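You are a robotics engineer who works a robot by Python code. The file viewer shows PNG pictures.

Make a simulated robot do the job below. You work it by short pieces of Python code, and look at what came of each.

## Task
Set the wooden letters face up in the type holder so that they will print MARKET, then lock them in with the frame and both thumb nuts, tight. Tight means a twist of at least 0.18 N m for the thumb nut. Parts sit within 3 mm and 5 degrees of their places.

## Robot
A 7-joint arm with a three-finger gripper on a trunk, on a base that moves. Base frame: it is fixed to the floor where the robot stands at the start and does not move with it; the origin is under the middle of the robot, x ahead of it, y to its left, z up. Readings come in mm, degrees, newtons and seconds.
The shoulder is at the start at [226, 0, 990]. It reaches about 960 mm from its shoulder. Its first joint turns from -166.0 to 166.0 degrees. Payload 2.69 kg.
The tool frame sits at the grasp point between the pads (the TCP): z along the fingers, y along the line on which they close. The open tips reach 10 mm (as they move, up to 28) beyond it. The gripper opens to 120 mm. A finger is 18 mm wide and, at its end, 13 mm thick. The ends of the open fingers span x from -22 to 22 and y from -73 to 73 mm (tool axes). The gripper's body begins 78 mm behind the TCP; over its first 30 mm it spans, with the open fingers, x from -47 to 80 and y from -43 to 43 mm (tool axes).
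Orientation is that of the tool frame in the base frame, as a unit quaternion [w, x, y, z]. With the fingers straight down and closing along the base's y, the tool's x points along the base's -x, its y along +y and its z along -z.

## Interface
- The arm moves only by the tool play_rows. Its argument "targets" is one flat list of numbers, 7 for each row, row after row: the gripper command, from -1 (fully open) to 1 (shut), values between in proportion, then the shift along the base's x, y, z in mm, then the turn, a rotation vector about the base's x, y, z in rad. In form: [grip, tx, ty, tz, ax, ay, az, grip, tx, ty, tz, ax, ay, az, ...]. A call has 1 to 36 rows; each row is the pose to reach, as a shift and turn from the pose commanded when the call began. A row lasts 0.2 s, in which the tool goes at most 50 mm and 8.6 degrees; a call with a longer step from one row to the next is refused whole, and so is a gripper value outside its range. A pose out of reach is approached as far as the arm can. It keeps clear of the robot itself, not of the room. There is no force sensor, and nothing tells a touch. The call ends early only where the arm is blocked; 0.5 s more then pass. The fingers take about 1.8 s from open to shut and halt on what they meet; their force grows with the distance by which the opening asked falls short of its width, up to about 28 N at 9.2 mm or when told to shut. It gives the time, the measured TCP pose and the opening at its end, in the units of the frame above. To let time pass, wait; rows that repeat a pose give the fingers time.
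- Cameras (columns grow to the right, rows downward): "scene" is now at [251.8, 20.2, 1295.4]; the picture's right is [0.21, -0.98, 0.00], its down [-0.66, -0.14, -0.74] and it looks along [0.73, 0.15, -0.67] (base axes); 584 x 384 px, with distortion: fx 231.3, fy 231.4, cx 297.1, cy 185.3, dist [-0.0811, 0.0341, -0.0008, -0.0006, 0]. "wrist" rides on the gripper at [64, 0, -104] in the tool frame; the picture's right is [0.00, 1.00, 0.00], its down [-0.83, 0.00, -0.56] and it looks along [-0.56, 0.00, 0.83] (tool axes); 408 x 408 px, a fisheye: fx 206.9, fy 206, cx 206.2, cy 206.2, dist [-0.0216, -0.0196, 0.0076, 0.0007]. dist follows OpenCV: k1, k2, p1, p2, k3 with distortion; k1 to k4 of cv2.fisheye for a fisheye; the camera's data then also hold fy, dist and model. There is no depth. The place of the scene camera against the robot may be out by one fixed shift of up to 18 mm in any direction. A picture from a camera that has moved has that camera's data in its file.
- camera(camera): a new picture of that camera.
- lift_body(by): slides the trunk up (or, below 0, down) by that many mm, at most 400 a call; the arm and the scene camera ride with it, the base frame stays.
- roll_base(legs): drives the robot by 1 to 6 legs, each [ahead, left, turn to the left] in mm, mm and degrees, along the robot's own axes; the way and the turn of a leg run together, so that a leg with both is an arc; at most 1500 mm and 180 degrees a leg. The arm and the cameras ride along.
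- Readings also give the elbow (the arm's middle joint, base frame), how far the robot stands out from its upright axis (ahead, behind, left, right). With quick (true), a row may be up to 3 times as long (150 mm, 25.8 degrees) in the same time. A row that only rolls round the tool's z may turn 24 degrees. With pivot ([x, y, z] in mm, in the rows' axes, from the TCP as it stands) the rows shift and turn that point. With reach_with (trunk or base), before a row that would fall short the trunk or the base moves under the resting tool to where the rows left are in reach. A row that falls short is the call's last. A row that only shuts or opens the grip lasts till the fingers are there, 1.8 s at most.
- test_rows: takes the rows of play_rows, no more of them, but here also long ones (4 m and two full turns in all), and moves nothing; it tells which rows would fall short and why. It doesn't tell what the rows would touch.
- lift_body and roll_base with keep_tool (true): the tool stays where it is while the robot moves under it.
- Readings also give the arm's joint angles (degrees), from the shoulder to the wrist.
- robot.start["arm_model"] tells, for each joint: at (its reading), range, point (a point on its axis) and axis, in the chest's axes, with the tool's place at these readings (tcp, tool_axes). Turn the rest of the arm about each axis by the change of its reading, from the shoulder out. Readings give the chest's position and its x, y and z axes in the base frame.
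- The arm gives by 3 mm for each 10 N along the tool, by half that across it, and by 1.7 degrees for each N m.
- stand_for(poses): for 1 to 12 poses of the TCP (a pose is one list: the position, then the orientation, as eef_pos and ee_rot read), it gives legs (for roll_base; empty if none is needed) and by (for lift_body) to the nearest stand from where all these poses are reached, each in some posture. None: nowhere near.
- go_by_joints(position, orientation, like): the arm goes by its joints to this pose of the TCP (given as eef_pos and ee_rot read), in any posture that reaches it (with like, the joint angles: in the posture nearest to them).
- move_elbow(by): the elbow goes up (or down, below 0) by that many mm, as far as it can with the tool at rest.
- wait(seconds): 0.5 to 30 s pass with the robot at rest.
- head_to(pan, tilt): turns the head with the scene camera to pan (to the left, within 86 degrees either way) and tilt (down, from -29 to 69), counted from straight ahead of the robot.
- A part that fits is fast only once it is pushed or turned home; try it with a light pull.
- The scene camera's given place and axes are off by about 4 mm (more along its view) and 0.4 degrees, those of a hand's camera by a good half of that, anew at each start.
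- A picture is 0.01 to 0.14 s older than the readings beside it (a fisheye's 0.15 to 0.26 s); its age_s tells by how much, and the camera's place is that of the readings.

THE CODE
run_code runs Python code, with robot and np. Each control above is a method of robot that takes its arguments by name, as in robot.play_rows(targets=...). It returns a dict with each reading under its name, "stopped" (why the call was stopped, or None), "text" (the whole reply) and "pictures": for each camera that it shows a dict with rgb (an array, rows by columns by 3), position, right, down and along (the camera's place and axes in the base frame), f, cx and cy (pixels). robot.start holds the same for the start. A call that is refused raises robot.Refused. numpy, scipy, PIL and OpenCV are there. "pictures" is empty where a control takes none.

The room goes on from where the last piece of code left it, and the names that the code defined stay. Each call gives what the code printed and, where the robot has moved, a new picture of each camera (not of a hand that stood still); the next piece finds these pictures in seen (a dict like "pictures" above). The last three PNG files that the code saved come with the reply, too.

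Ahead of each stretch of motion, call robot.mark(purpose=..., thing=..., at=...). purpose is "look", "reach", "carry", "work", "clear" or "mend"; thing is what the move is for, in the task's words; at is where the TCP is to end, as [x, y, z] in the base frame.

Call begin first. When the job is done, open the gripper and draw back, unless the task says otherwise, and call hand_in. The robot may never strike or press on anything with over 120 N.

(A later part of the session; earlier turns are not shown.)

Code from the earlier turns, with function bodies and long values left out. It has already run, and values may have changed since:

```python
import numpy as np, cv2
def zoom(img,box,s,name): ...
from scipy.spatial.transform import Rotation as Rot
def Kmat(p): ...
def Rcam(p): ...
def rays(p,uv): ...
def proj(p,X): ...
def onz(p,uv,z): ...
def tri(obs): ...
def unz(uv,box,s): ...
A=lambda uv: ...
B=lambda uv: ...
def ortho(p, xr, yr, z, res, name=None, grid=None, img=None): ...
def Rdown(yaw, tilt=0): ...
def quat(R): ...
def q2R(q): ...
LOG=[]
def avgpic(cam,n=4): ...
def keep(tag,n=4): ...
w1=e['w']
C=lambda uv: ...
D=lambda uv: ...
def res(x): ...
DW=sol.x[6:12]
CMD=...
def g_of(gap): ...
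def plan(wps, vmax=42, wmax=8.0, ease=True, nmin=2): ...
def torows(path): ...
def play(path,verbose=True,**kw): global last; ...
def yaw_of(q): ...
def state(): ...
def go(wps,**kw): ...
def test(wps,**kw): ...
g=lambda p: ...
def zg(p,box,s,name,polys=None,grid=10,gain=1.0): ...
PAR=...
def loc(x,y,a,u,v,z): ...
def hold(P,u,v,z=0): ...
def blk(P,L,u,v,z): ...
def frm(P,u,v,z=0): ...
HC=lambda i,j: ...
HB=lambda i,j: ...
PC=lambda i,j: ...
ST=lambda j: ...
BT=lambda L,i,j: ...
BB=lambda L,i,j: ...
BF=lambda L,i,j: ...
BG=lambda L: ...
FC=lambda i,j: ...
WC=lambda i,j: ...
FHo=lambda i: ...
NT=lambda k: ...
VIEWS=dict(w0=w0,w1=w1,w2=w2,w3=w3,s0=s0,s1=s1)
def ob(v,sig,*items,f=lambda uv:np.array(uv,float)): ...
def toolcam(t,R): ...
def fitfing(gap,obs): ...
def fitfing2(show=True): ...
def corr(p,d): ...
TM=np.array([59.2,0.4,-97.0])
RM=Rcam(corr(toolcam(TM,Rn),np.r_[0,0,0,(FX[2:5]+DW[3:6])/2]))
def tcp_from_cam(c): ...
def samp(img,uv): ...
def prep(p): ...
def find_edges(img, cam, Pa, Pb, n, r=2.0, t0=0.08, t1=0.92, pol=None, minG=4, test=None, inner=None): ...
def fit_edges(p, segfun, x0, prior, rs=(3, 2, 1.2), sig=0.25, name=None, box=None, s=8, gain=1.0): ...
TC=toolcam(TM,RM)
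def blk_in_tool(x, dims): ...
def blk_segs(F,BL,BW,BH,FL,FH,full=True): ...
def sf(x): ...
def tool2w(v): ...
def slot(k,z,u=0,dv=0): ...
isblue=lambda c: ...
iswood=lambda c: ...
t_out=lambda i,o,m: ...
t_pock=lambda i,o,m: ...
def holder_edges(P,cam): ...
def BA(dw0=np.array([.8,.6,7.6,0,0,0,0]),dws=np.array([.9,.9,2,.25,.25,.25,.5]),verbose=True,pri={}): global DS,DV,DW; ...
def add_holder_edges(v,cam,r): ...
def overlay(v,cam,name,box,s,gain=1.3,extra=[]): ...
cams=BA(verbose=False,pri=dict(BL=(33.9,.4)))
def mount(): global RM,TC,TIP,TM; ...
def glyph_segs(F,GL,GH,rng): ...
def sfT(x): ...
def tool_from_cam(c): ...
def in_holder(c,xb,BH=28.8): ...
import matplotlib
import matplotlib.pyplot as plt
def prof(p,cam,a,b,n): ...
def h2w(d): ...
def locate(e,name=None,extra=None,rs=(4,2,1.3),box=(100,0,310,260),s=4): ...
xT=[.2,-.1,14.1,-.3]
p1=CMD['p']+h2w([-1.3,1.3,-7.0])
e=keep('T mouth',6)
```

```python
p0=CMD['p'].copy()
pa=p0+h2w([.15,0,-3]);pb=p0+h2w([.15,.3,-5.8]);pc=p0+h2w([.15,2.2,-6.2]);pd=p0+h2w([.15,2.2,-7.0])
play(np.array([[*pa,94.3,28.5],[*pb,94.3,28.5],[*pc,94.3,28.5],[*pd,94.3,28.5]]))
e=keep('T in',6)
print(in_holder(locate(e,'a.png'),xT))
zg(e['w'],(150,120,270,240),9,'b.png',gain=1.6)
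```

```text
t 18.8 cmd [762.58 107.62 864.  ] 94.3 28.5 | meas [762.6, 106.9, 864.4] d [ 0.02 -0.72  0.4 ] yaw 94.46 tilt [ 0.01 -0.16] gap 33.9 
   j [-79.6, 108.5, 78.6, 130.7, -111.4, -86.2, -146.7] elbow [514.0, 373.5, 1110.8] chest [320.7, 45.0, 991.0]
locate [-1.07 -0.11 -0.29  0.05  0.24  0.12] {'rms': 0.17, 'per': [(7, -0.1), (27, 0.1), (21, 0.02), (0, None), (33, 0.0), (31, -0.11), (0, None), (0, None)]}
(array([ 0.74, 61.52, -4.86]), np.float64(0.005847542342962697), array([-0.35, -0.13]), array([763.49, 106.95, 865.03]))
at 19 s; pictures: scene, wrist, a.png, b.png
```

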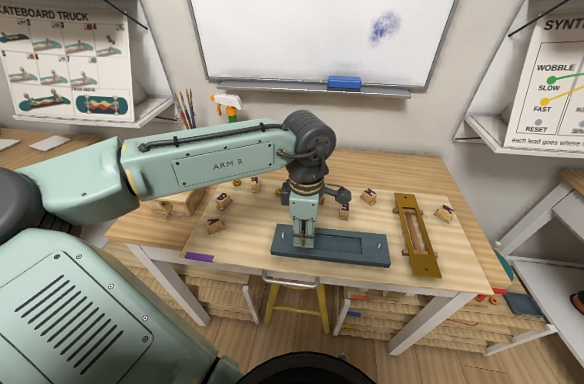

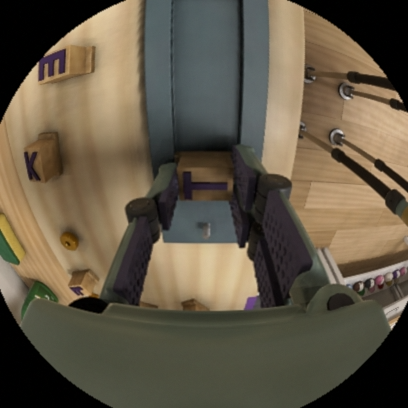

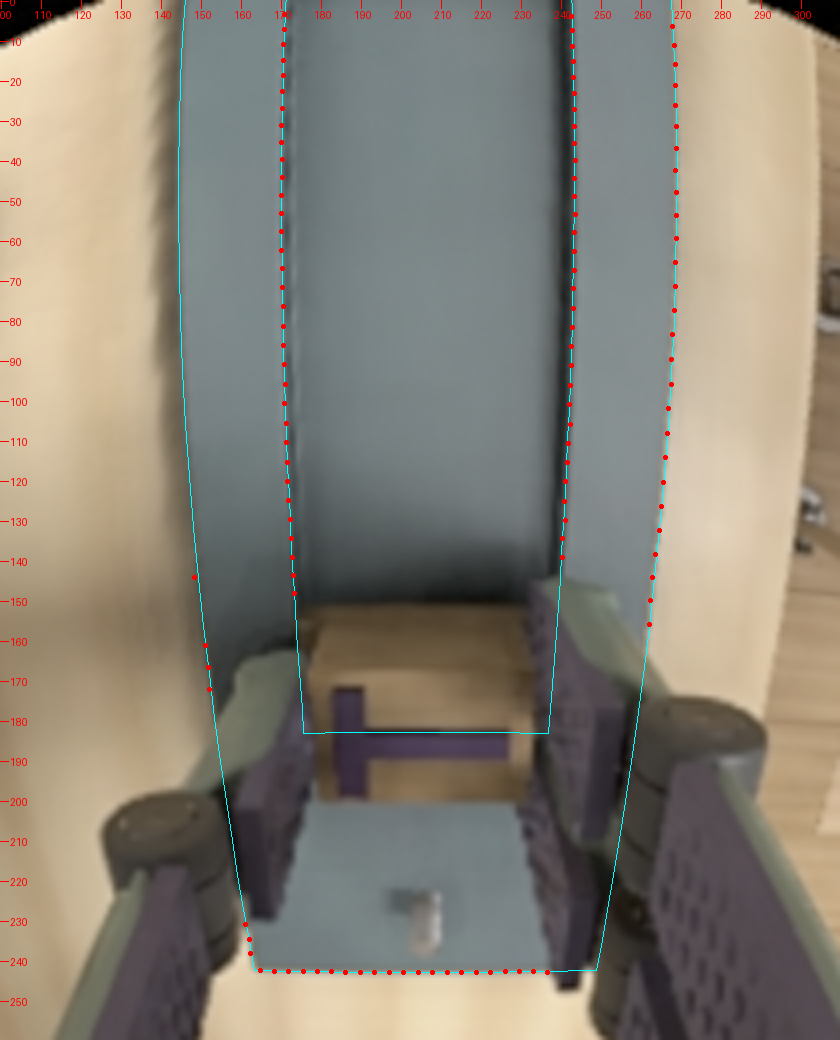

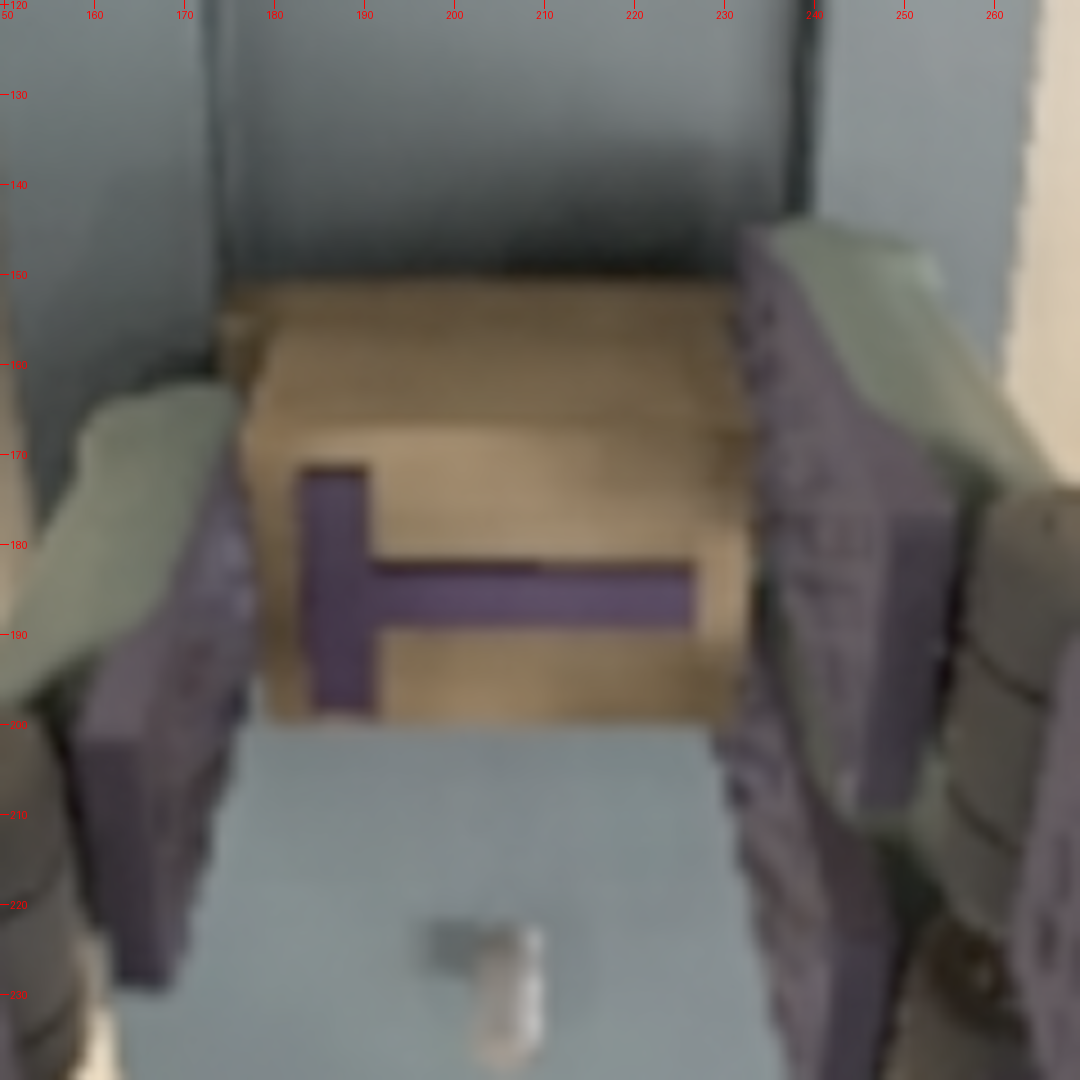

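```python
def above(L,z): return np.array([PAR[L+'x']-.7,PAR[L+'y']+.8,z])
def release_and_go(wps,thing,nxt,at,vmax,open_to=46,rise=26):
    robot.mark(purpose='clear',thing=thing,at=[float(a) for a in CMD['p']+[0,0,rise]])
    first=np.array([[*CMD['p'],CMD['yaw'],open_to]])
    play(first,verbose=False)
    robot.mark(purpose='reach',thing=nxt,at=[float(a) for a in at])
    go([(CMD['p']+[0,0,rise],CMD['yaw'],open_to)]+wps,vmax=[16]+vmax)
pe=above('E',884)
release_and_go([((CMD['p']+pe)/2+[0,0,28],93,48),(pe+[-3,2,8],91.4,50),(pe,91.4,50)],'letter T','letter E',above('E',851),[36,30,6])
e=keep('above E',6)
zg(e['w'],(120,90,300,240),7,'a.png',gain=1.2)
zg(e['s'],(260,170,400,280),8,'b.png',gain=1.2)
```

```text
t 22.0 cmd [878.23  20.77 884.  ] 91.4 50.0 | meas [878.3, 19.4, 884.2] d [ 0.07 -1.37  0.2 ] yaw 91.46 tilt [0.08 0.08] gap 50.3 
   j [-53.8, 108.0, 82.9, 109.1, -109.3, -90.6, -147.8] elbow [648.3, 299.0, 1106.3] chest [322.5, 45.4, 988.5]
at 22 s; pictures: scene, wrist, a.png, b.png
```

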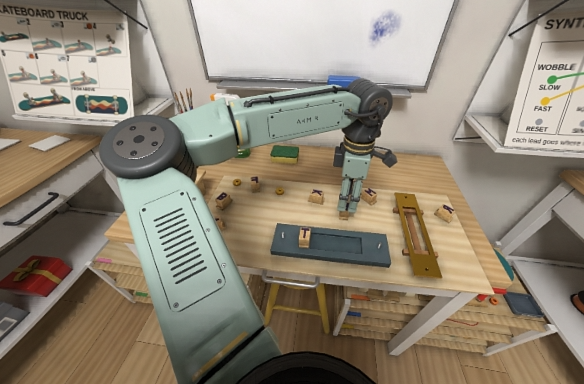

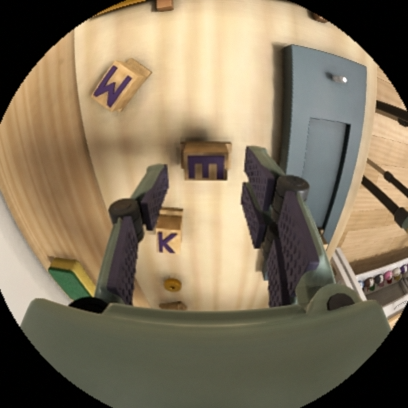

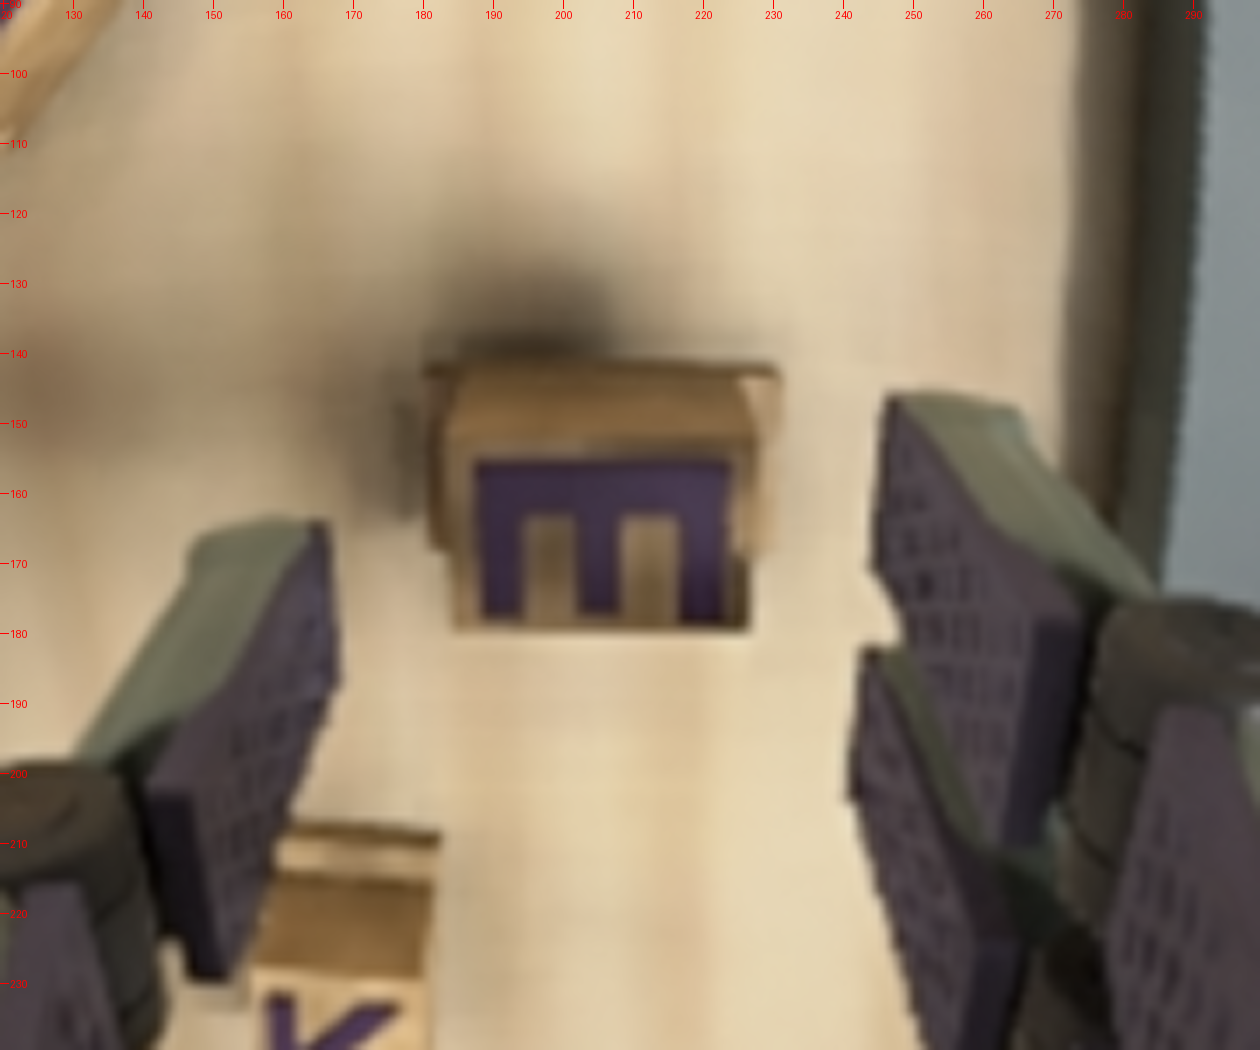

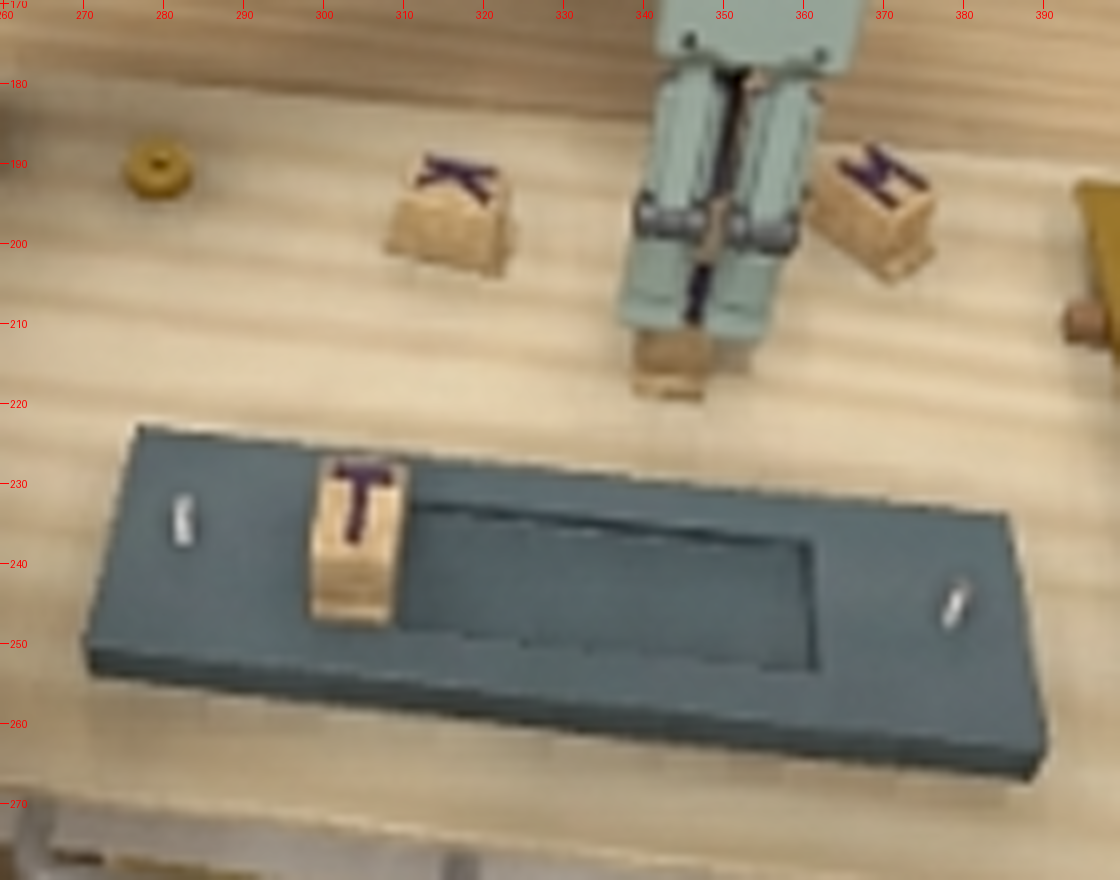

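```python
BW_,BH_=23.4,29.0
def bsegs(F,sides=True):
    a,b,FL=PAR['BL']/2,BW_/2,PAR['FL']
    sg=[(F(-a,b,0),F(a,b,0),dict(n=20)),(F(-a,-b,0),F(a,-b,0),dict(n=20)),(F(-FL/2,b,BH_),F(FL/2,b,BH_),dict(n=24,t0=.08,t1=.88))]
    if sides: sg+=[(F(a,-b,0),F(a,b,0),dict(n=14)),(F(-a,-b,0),F(-a,b,0),dict(n=14))]
    return sg
def fit_block(p,x0,name='a.png',rs=(2.5,1.8,1.2),pz=.1,gain=1.3):
    x,sd,info=fit_edges(p,lambda x:(TC,bsegs(blk_in_tool(np.r_[x[:3],0,0,x[3]],None))),x0,np.array([3,3,pz,3.]),rs=rs,name=name,gain=gain)
    print('block in tool',x,info); return x
ZTOP=838.3   # top of a block body on the table, in TCP-reading terms
xe=fit_block(e['w'],[-1,0,CMD['p'][2]+.6-ZTOP,0])
```

```text
block in tool [-1.22  0.04 46.22 -0.57] {'rms': 0.34, 'per': [(17, -0.03), (20, -0.14), (17, 0.46), (14, 0.03), (12, -0.05)]}
at 22 s; pictures: a.png
```

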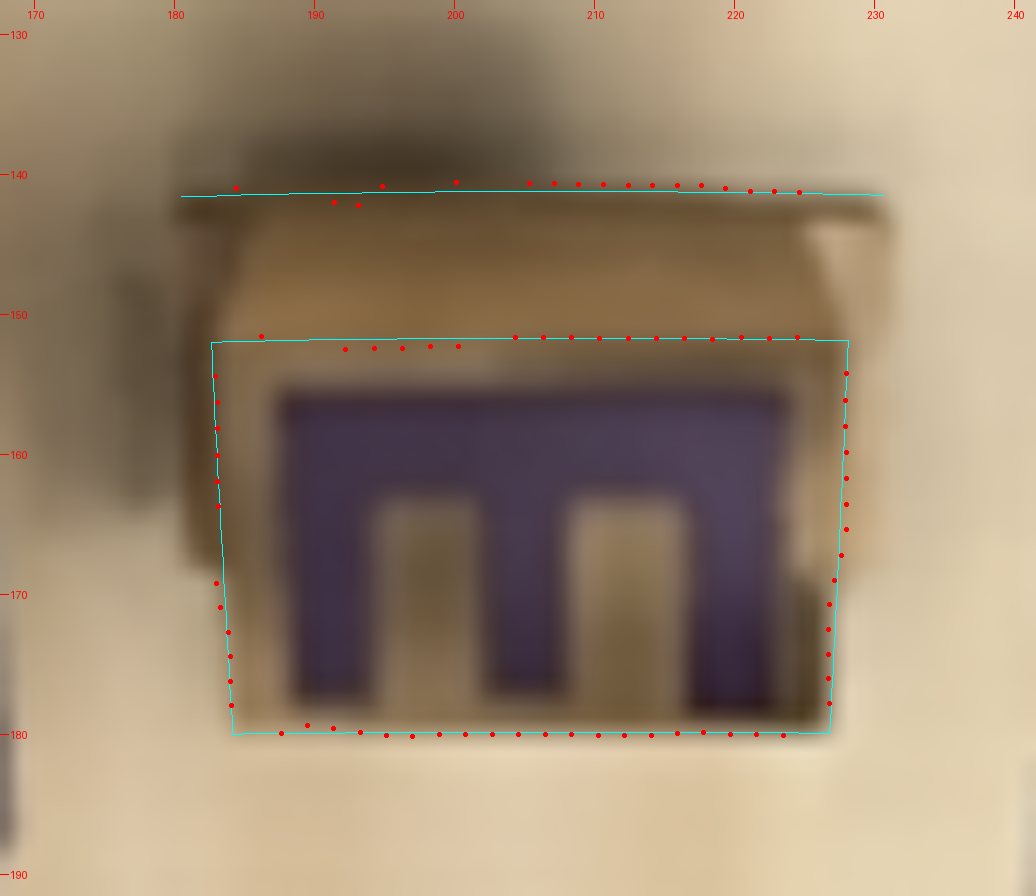

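```python
def grasp_block(x,k=.6,z=851.3,gap=28.5):
    p0=CMD['p'].copy(); p1=p0+tool2w([x[0]*k,x[1]*k,0]); p1[2]=z; y1=CMD['yaw']-x[3]
    path=plan([(np.r_[p1[:2],z+14],y1,48),(p1,y1,44)],vmax=[18,9])
    path=np.vstack([path,[[*p1,y1,gap]]*3])
    play(path)
grasp_block(xe)
e=keep('E gripped',6)
xE=fit_block(e['w'],[0,0,14.1,-.3])
```

```text
t 24.2 cmd [878.18  21.5  851.3 ] 91.97 28.5 | meas [879.2, 20.9, 852.8] d [ 1.02 -0.6   1.5 ] yaw 91.94 tilt [-0.08 -0.08] gap 34.0 
   j [-53.9, 106.3, 86.4, 110.5, -106.5, -87.6, -148.7] elbow [653.2, 302.7, 1091.7] chest [322.5, 45.4, 988.5]
block in tool [ 0.09  0.13 13.51  0.45] {'rms': 0.42, 'per': [(13, -0.7), (20, 0.04), (23, 0.25), (13, -0.18), (11, 0.09)]}
at 24 s; pictures: scene, wrist, a.png
```

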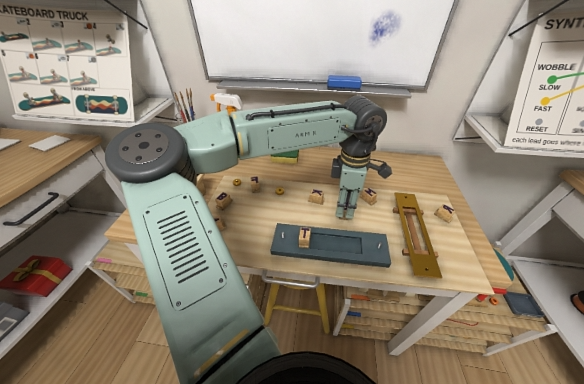

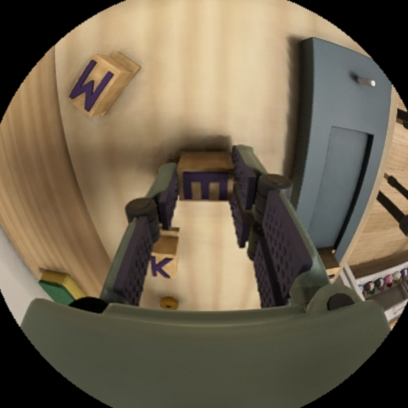

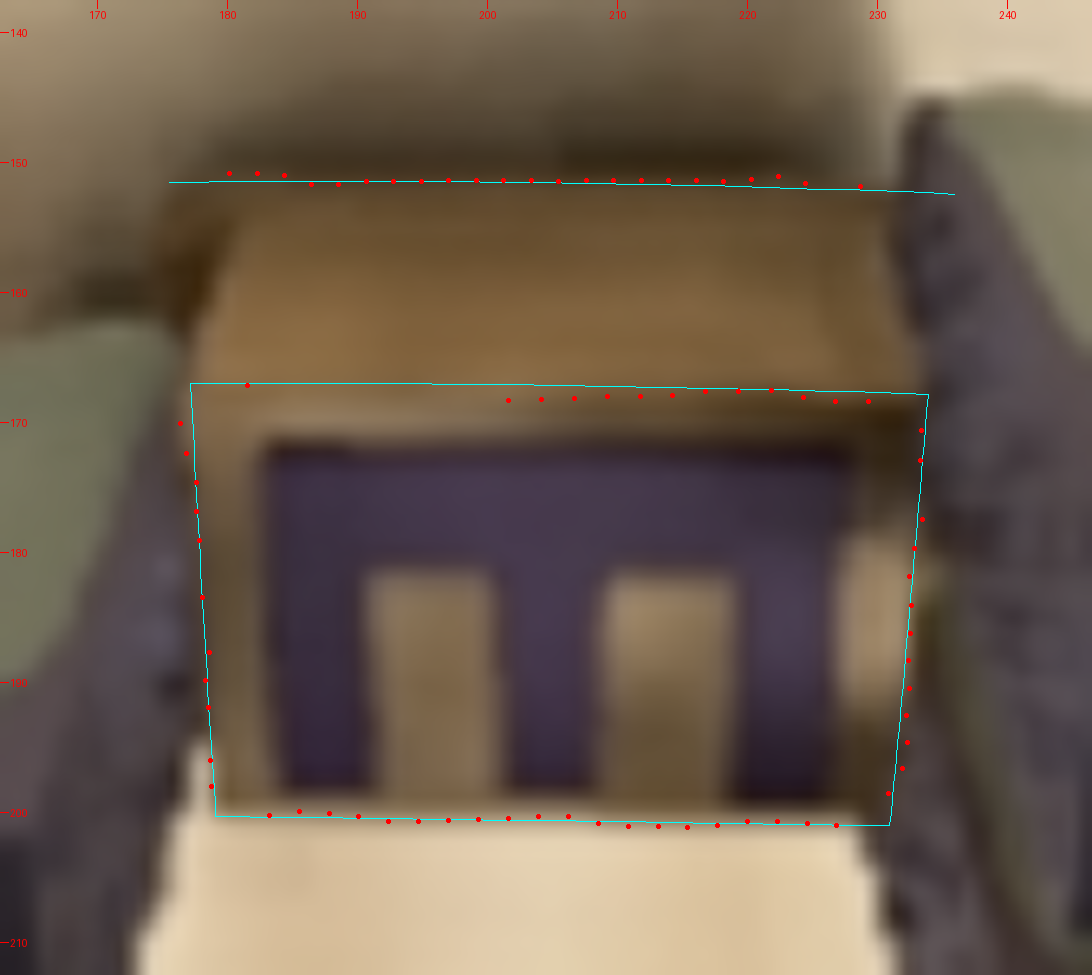

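```python
xE=np.array([0.1,0.05,13.8,0.0])
BIAS=np.array([.5,-1.2,.8])
def hslot(u,v,zb,x):   # command that puts the held block's bottom at (u,v,zb) of the holder
    return hold(PAR,u,v,zb)+[0,0,x[2]+28.8]-BIAS
ph=hslot(-.3,35.5,11,xE)
robot.mark(purpose='carry',thing='letter E',at=[float(a) for a in hslot(0,38,-5,xE)])
go([(CMD['p']+[-2,0,28],92.5,28.5),(hslot(30,30,20,xE),94.4,28.5),(hslot(1,35,14,xE),94.6,28.5),(ph,94.6,28.5)],vmax=[18,34,20,4])
e=keep('E hover',6)
print(in_holder(locate(e,'a.png'),xE))
zg(e['w'],(150,120,270,260),8,'b.png',gain=1.6)
```

```text
t 26.3 cmd [763.97  81.83 879.79] 94.6 28.5 | meas [763.4, 80.6, 879.6] d [-0.57 -1.23 -0.19] yaw 94.46 tilt [-0.17  0.32] gap 34.0 
   j [-75.1, 107.8, 75.4, 130.1, -112.8, -89.5, -151.6] elbow [540.4, 364.1, 1106.5] chest [322.5, 45.4, 988.4]
locate [-1.09 -0.   -0.59 -0.06 -0.06 -0.19] {'rms': 0.21, 'per': [(9, -0.41), (29, -0.0), (23, -0.0), (0, None), (27, 0.01), (26, -0.11), (0, None), (16, -0.01)]}
(array([-0.06, 34.84, 11.52]), np.float64(-0.14376333944255748), array([0.04, 0.33]), array([764.8 ,  79.85, 881.11]))
at 26 s; pictures: scene, wrist, a.png, b.png
```

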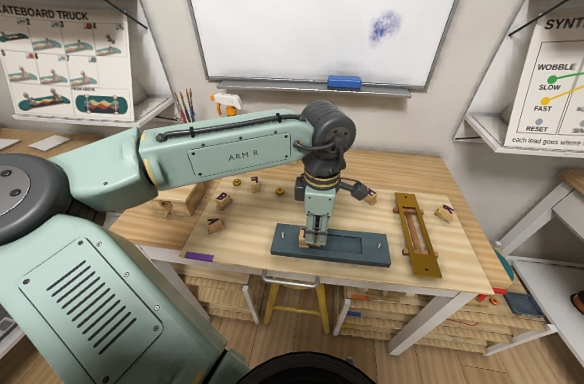

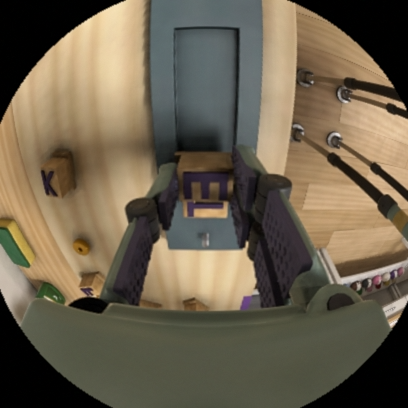

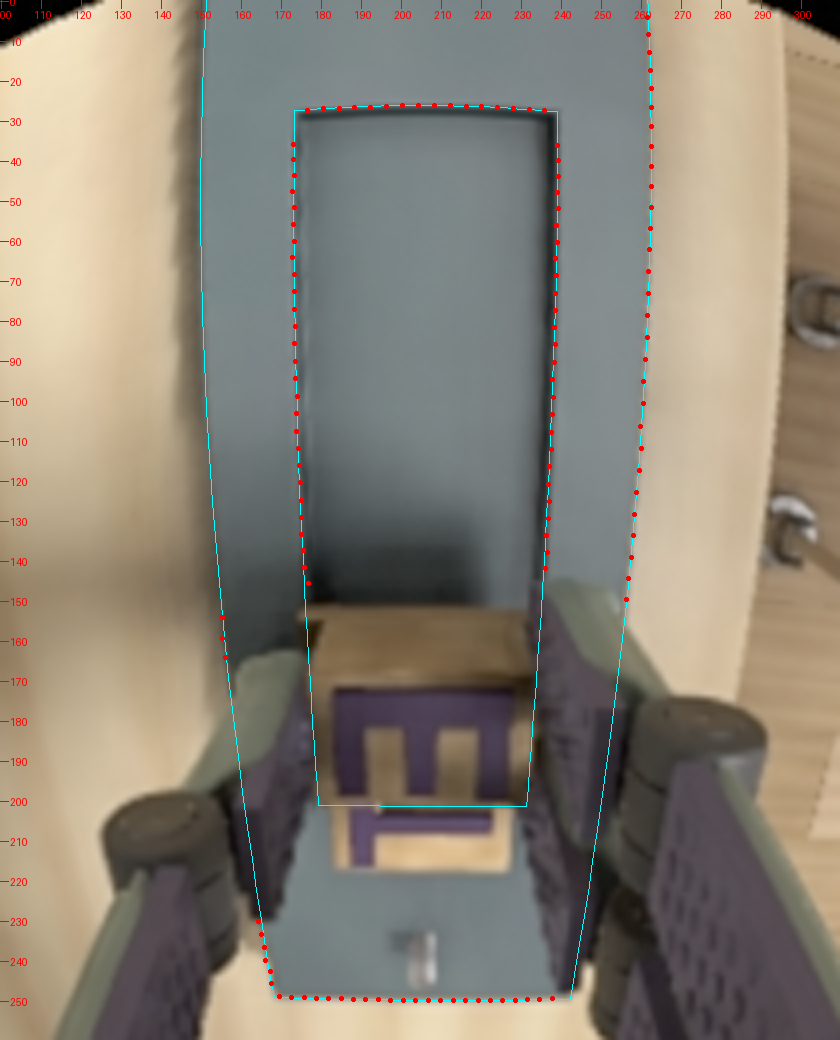

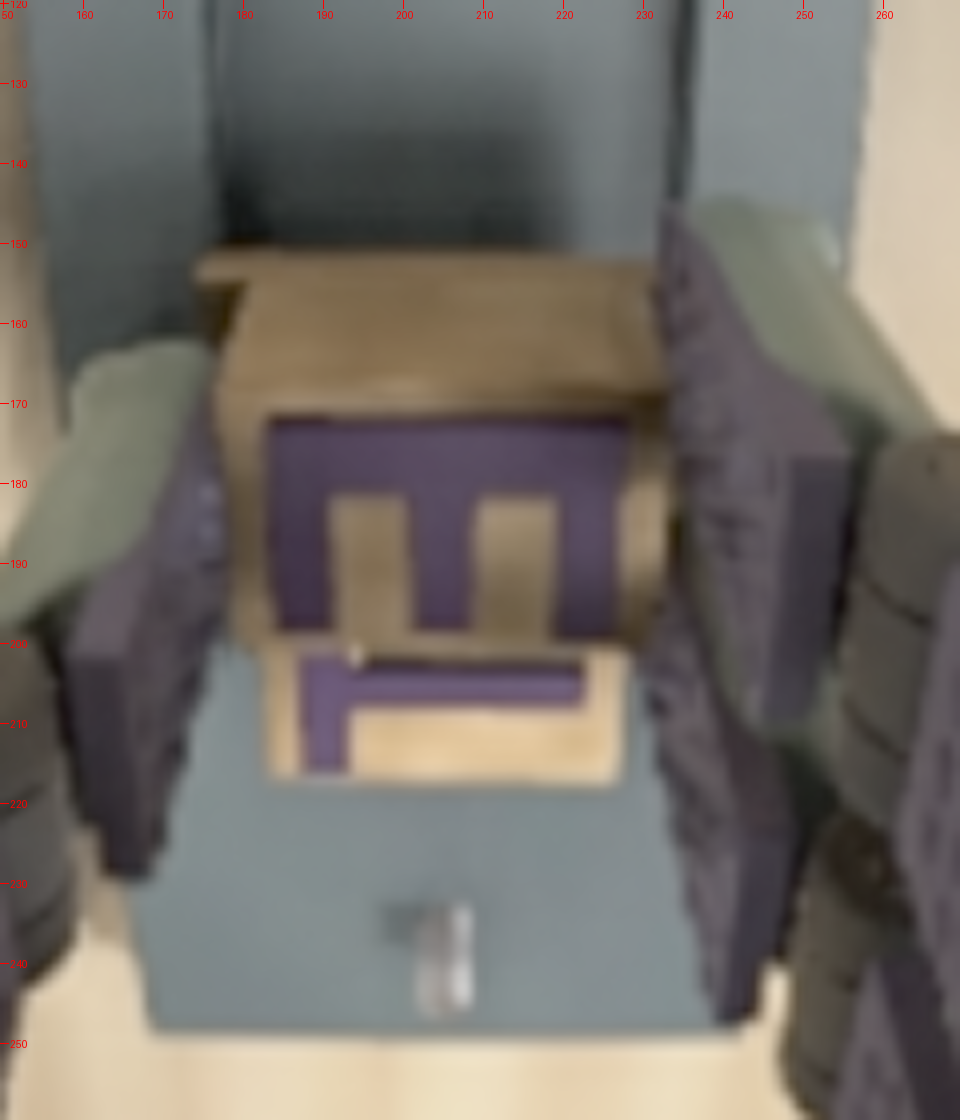

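```python
def w2h(X): return Rot.from_euler('z',-PAR['hyaw'],degrees=True).apply(np.array(X)-hold(PAR,0,0))
def onh(c,uv,z): return w2h(onz(c,uv,PAR['zt']+PAR['HH']+z))
print(onh(e['cam'],[(183.3,217.6),(226.9,217.8)],23.8))
go([(CMD['p']+h2w([-.2,1.2,-9.5]),94.7,28.5)],vmax=5)
e=keep('E mouth',6)
print(in_holder(locate(e),xE))
zg(e['w'],(150,120,270,260),8,'b.png',gain=1.6)
```

```text
[[ 17.18  73.21  23.8 ]
 [-17.16  73.15  23.8 ]]
t 27.5 cmd [763.67  83.01 870.29] 94.7 28.5 | meas [764.5, 82.7, 871.0] d [ 0.83 -0.31  0.71] yaw 94.46 tilt [-0.17  0.32] gap 34.0 
   j [-75.0, 107.1, 76.8, 130.6, -111.4, -88.9, -151.7] elbow [543.0, 367.4, 1101.6] chest [322.5, 45.4, 988.4]
locate [-0.36 -1.47 -0.54 -0.06  0.14 -0.05] {'rms': 0.15, 'per': [(7, 0.0), (29, 0.01), (22, -0.0), (0, None), (26, -0.0), (26, -0.09), (0, None), (16, 0.0)]}
(array([ 0.07, 36.11,  1.66]), np.float64(-0.20743113902790355), array([-0.21,  0.38]), array([765.01,  81.11, 871.25]))
at 28 s; pictures: scene, wrist, b.png
```

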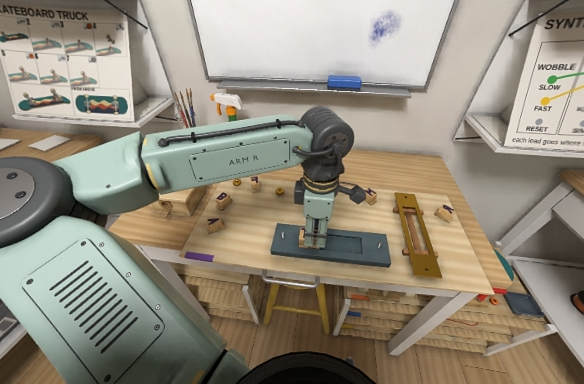

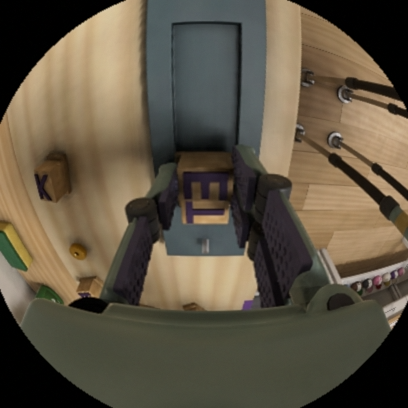

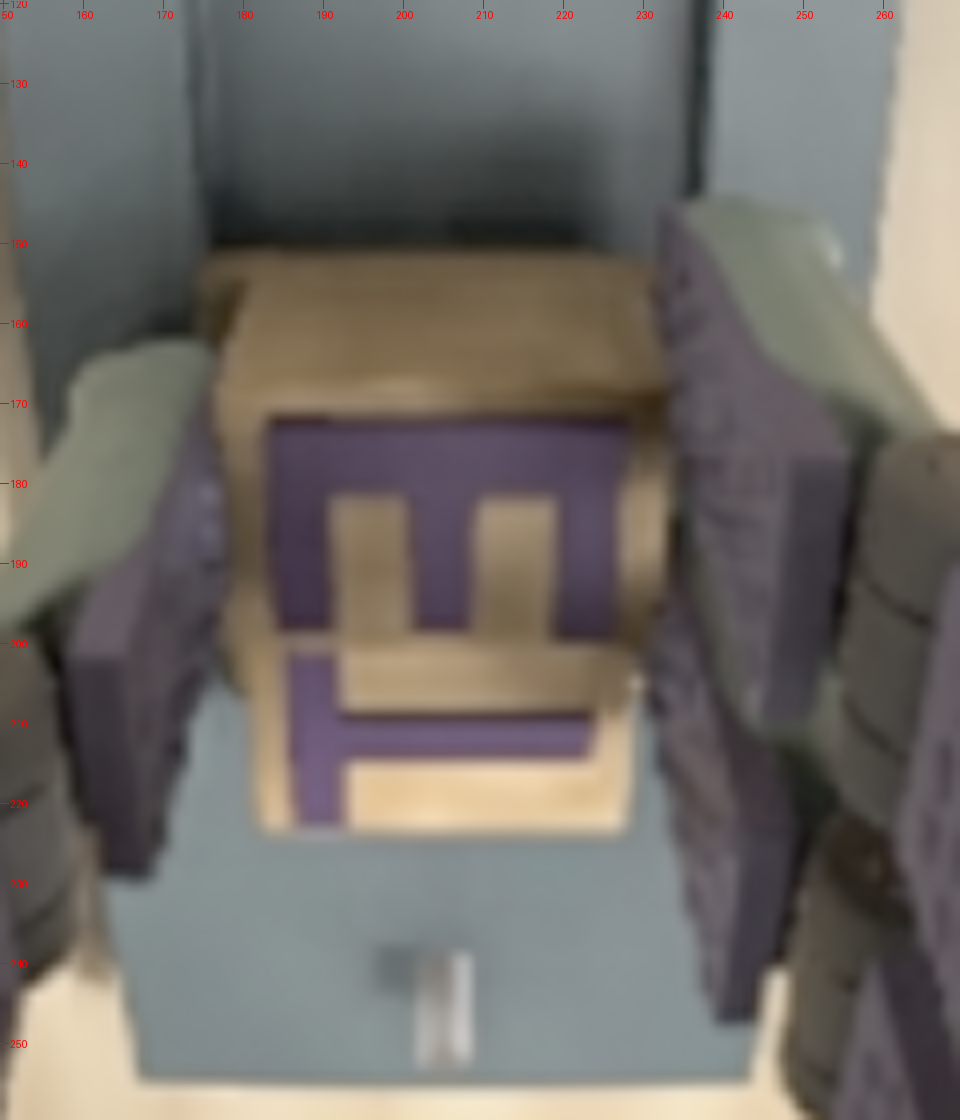

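```python
def seat(du,dv,dz,dyaw=0):
    p0=CMD['p'].copy();y=CMD['yaw']+dyaw;g=CMD['gap']
    play(np.array([[*(p0+h2w([du,0,dz*.45])),y,g],[*(p0+h2w([du,dv*.2,dz+1.1])),y,g],[*(p0+h2w([du,dv,dz+.6])),y,g],[*(p0+h2w([du,dv,dz])),y,g]]))
seat(-.3,1.4,-6.8,.1)
e=keep('E in',6)
print(in_holder(locate(e),xE))
zg(e['w'],(150,120,270,260),8,'b.png',gain=1.6)
```

```text
t 28.7 cmd [763.26  84.38 863.49] 94.8 28.5 | meas [764.6, 83.3, 864.6] d [ 1.34 -1.08  1.11] yaw 94.94 tilt [-0.08  0.08] gap 34.0 
   j [-75.3, 106.6, 77.5, 131.2, -110.6, -88.3, -152.2] elbow [542.7, 367.6, 1099.7] chest [322.5, 45.3, 988.4]
locate [ 0.43 -1.02 -0.45 -0.06 -0.08 -0.24] {'rms': 0.2, 'per': [(9, -0.29), (30, 0.09), (22, 0.05), (0, None), (27, -0.0), (25, -0.1), (0, None), (16, 0.0)]}
(array([-0.69, 36.95, -4.66]), np.float64(0.28911462256209575), array([0.09, 0.17]), array([763.95,  82.01, 864.94]))
at 29 s; pictures: scene, wrist, b.png
```

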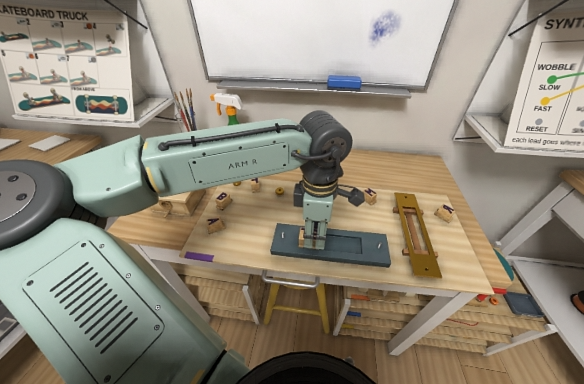

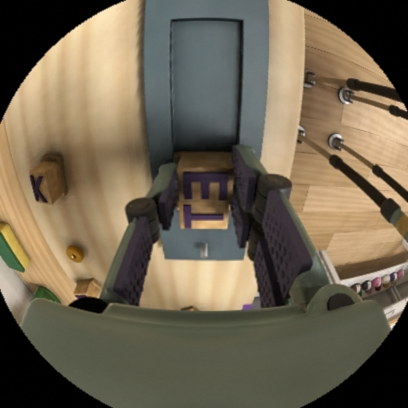

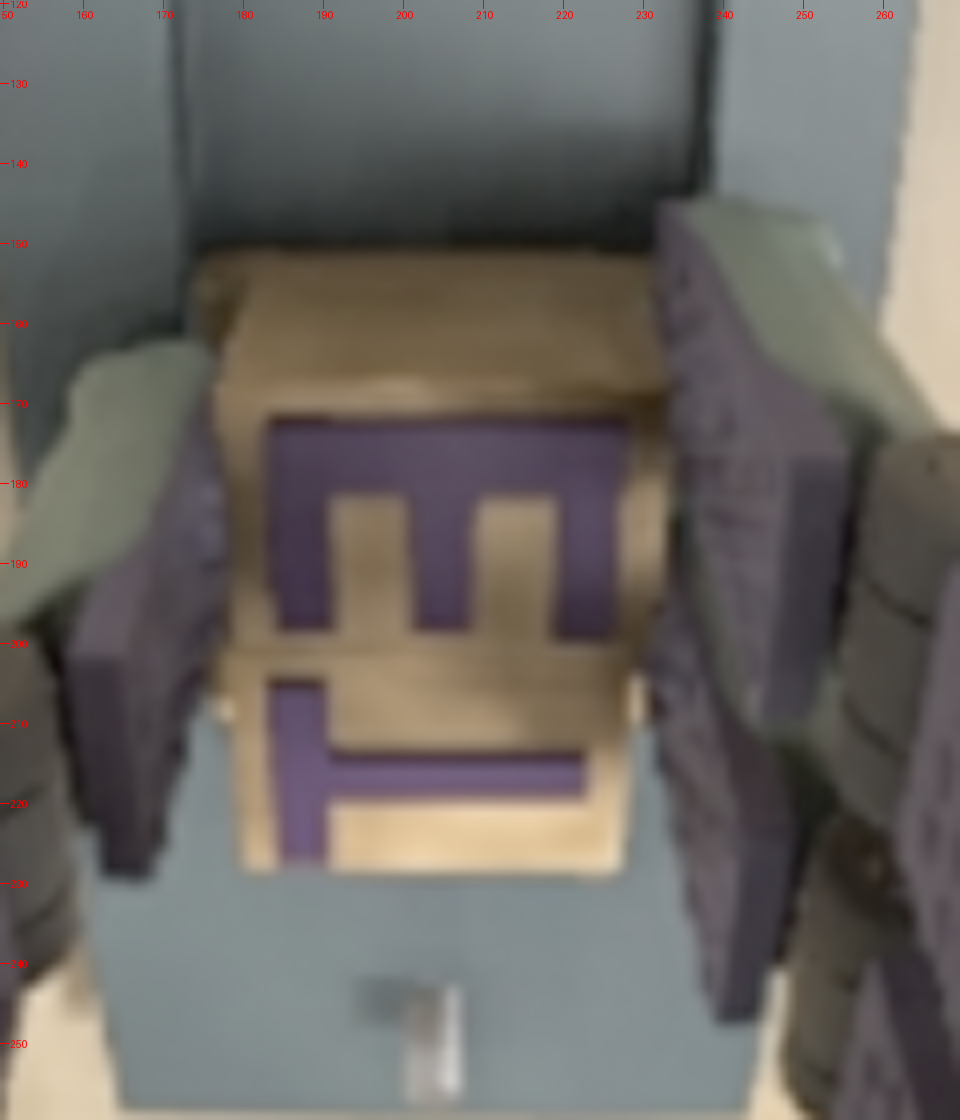

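```python
print(onh(e['cam'],[(180,228.8),(227.2,229.1),(179,200.5),(231,201),(177,167),(233.5,167.6)],24.3))
print(onh(e['cam'],[(205,150.8)],-4.66))
pk=above('K',884)
test([(CMD['p']+[0,0,26],94.8,46),(pk+[-40,0,16],30,50),(pk,-3.6,50),(above('K',851),-3.6,50),(above('K',890),-10,50),(hslot(0,12,10,xE),-85.3,50)])
```

```text
[[ 16.94  72.89  24.3 ]
 [-16.83  72.59  24.3 ]
 [ 16.11  48.77  24.3 ]
 [-17.56  48.65  24.3 ]
 [ 16.06  25.15  24.3 ]
 [-17.33  25.09  24.3 ]]
[[-0.25 24.66 -4.66]]
27 rows
every row is in reach
at 29 s; pictures: scene, wrist
```

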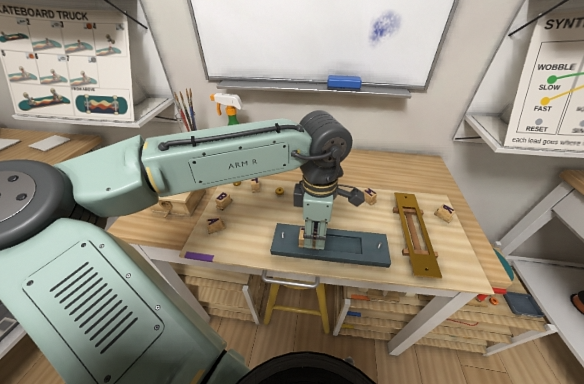

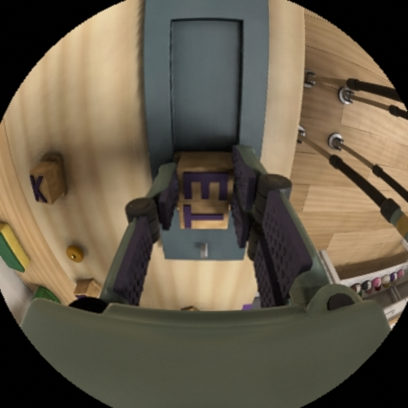

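```python
release_and_go([((CMD['p']+pk)/2+[0,0,28],48,50),(pk+[-3,0,8],0,50),(pk,-3.6,50)],'letter E','letter K',above('K',851),[36,30,6])
e=keep('above K',6)
xk=fit_block(e['w'],[0,0,CMD['p'][2]+.6-ZTOP,0],rs=(3.5,2,1.2))
```

```text
t 33.0 cmd [913.01 101.54 884.  ] -3.6 50.0 | meas [913.8, 101.3, 885.7] d [ 0.79 -0.24  1.7 ] yaw -3.44 tilt [ 0.11 -0.  ] gap 50.2 
   j [-58.2, 99.8, 78.8, 101.3, -101.9, -98.7, -41.3] elbow [635.3, 331.5, 1059.3] chest [322.5, 45.4, 988.7]
block in tool [-0.7  -0.73 48.27  1.08] {'rms': 0.41, 'per': [(20, -0.18), (19, 0.52), (24, 0.01), (13, 0.07), (8, 0.1)]}
at 33 s; pictures: scene, wrist, a.png
```

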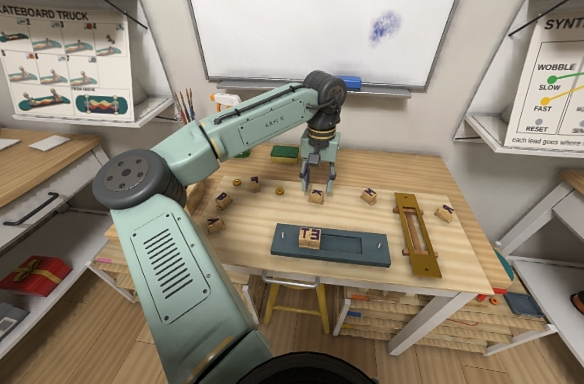

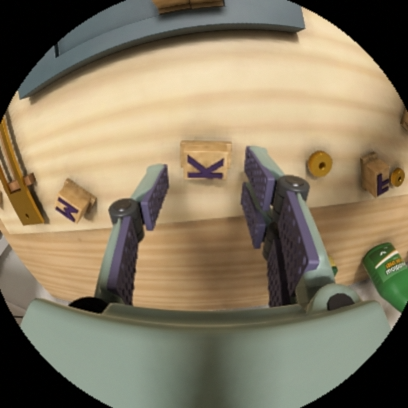

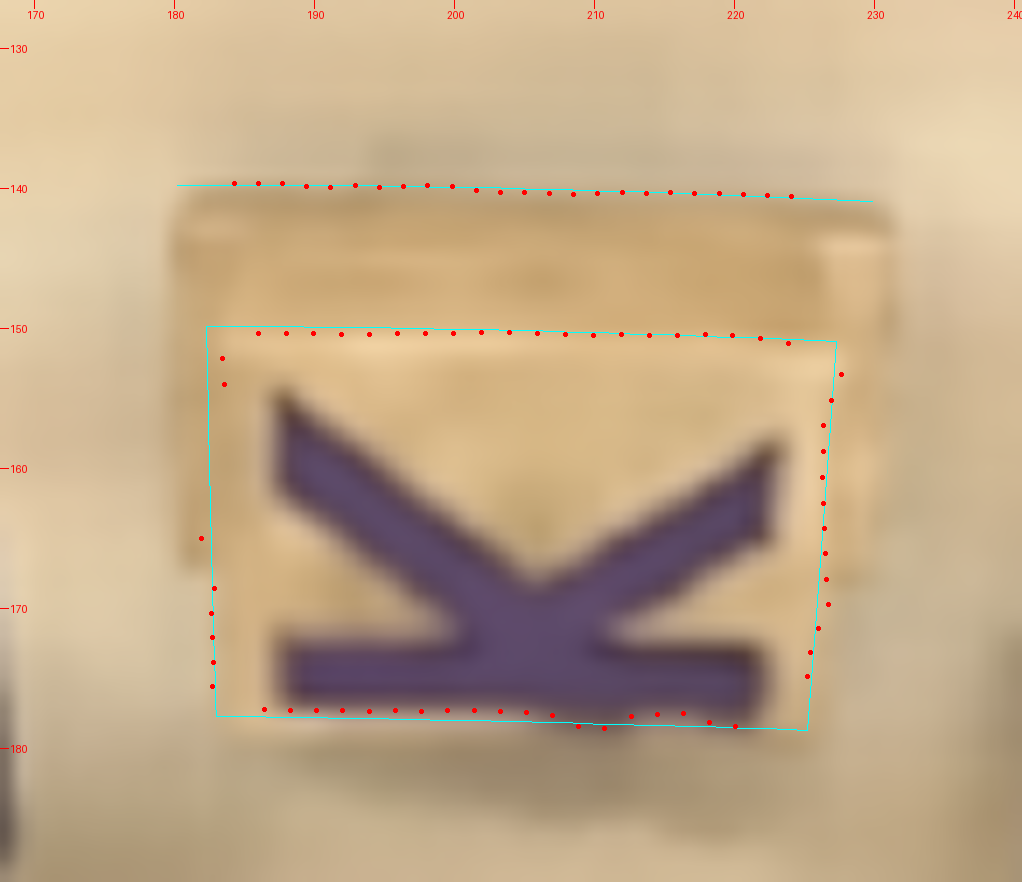

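```python
grasp_block([-.3,-.3,46.5,1.0])
e=keep('K gripped',6)
def bsegs(F,sides=True):
    a,b,FL=PAR['BL']/2,BW_/2,PAR['FL']
    nog=lambda i,o,m:~((i[:,2]>i[:,1])&(i[:,0]>i[:,1]*1.05)&(np.abs(m[:,0]-205)<22)&(samp_last[0] is not None))
    sg=[(F(-a,b,0),F(a,b,0),dict(n=20)),(F(-FL/2,b,BH_),F(FL/2,b,BH_),dict(n=24,t0=.08,t1=.88)),
        (F(-a,-b,0),F(-a+3,-b,0),dict(n=5,t0=.3)),(F(a-3,-b,0),F(a,-b,0),dict(n=5,t1=.7))]
    if sides: sg+=[(F(a,-b,0),F(a,b,0),dict(n=14)),(F(-a,-b,0),F(-a,b,0),dict(n=14))]
    return sg
BW_,BH_=23.6,29.6
xK=fit_block(e['w'],[0,0,14.0,0],pz=.03)
```

```text
t 35.4 cmd [913.18 101.35 851.3 ] -4.6 28.5 | meas [914.2, 101.0, 853.1] d [ 1.02 -0.35  1.8 ] yaw -4.36 tilt [ 0.22 -0.12] gap 33.9 
   j [-58.5, 97.7, 81.8, 102.6, -99.3, -96.1, -40.8] elbow [636.3, 329.8, 1045.9] chest [322.5, 45.4, 988.8]
block in tool [ 0.75 -0.09 13.99 -0.8 ] {'rms': 0.3, 'per': [(15, 0.23), (24, -0.15), (5, -0.37), (4, 0.18), (14, -0.13), (13, 0.17)]}
at 35 s; pictures: scene, wrist, a.png
```

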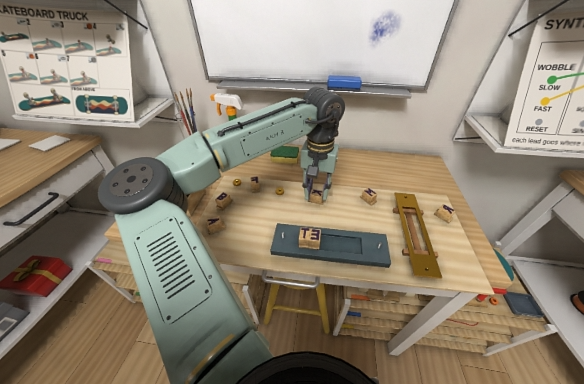

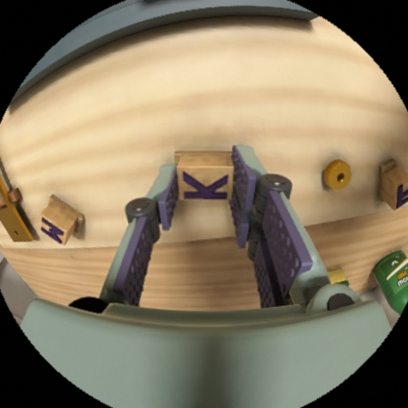

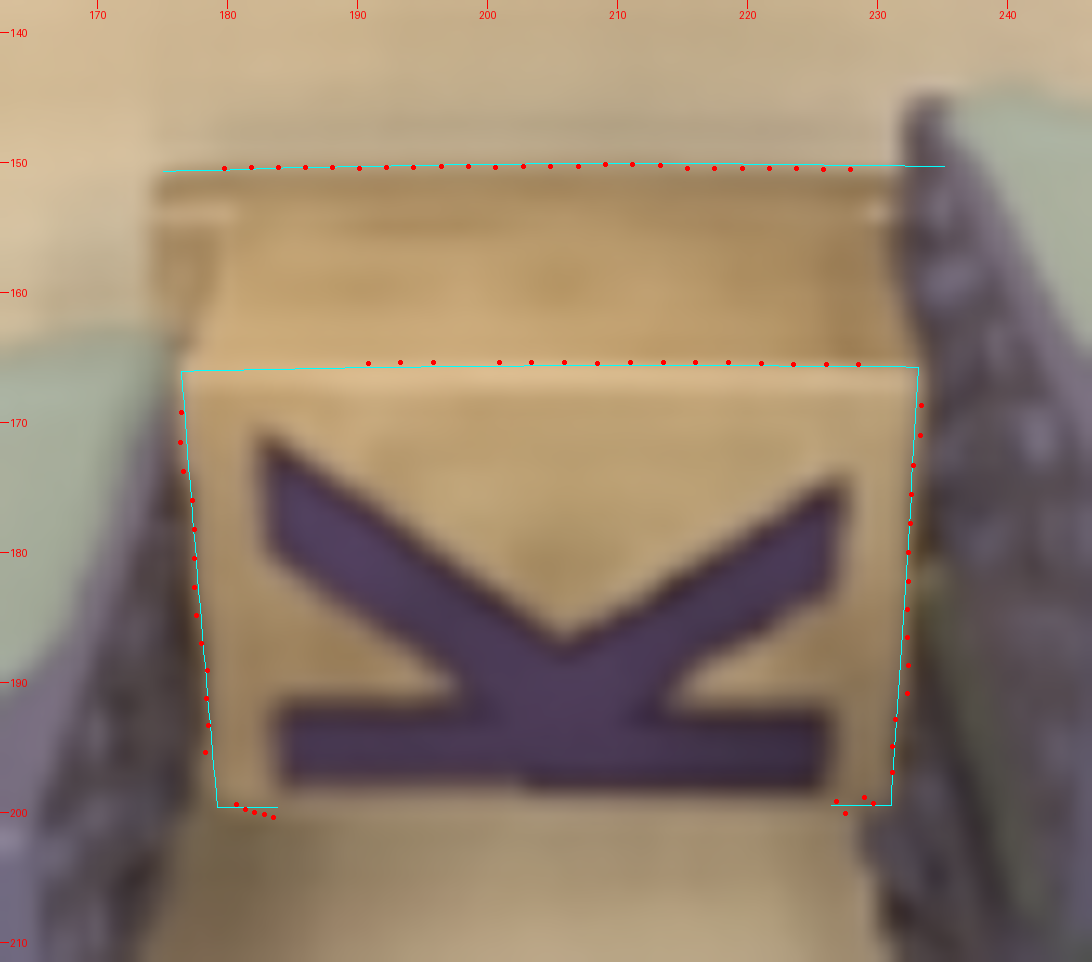

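```python
xK=np.array([.6,-.1,14.0,-.2])
ph=hslot(0,10.3,11,xK)
robot.mark(purpose='carry',thing='letter K',at=[float(a) for a in hslot(0,13,-5,xK)])
go([(CMD['p']+[-2,-1,28],-8,28.5),(hslot(36,6,24,xK),-70,28.5),(hslot(1,9.5,14,xK),-85.3,28.5),(ph,-85.3,28.5)],vmax=[18,34,20,4])
e=keep('K hover',6)
print(in_holder(locate(e,'a.png'),xK))
zg(e['w'],(150,70,270,240),7,'b.png',gain=1.6)
```

```text
t 38.4 cmd [766.36  56.74 879.99] -85.3 28.5 | meas [767.7, 55.3, 880.5] d [ 1.34 -1.44  0.51] yaw -85.38 tilt [ 0.08 -0.08] gap 33.9 
   j [-68.5, 99.3, 71.9, 130.0, -108.9, -97.5, 21.1] elbow [583.4, 362.1, 1056.9] chest [321.5, 43.9, 989.8]
locate [-0.23  2.28 -0.05  0.08  0.21 -0.09] {'rms': 0.18, 'per': [(6, 0.05), (45, 0.01), (24, -0.0), (22, -0.1), (8, 0.05), (11, -0.1), (0, None), (16, 0.11)]}
(array([ 0.76,  9.45, 11.91]), np.float64(0.27113057150607744), array([ 0.14, -0.07]), array([767.72,  54.21, 881.71]))
at 38 s; pictures: scene, wrist, a.png, b.png
```

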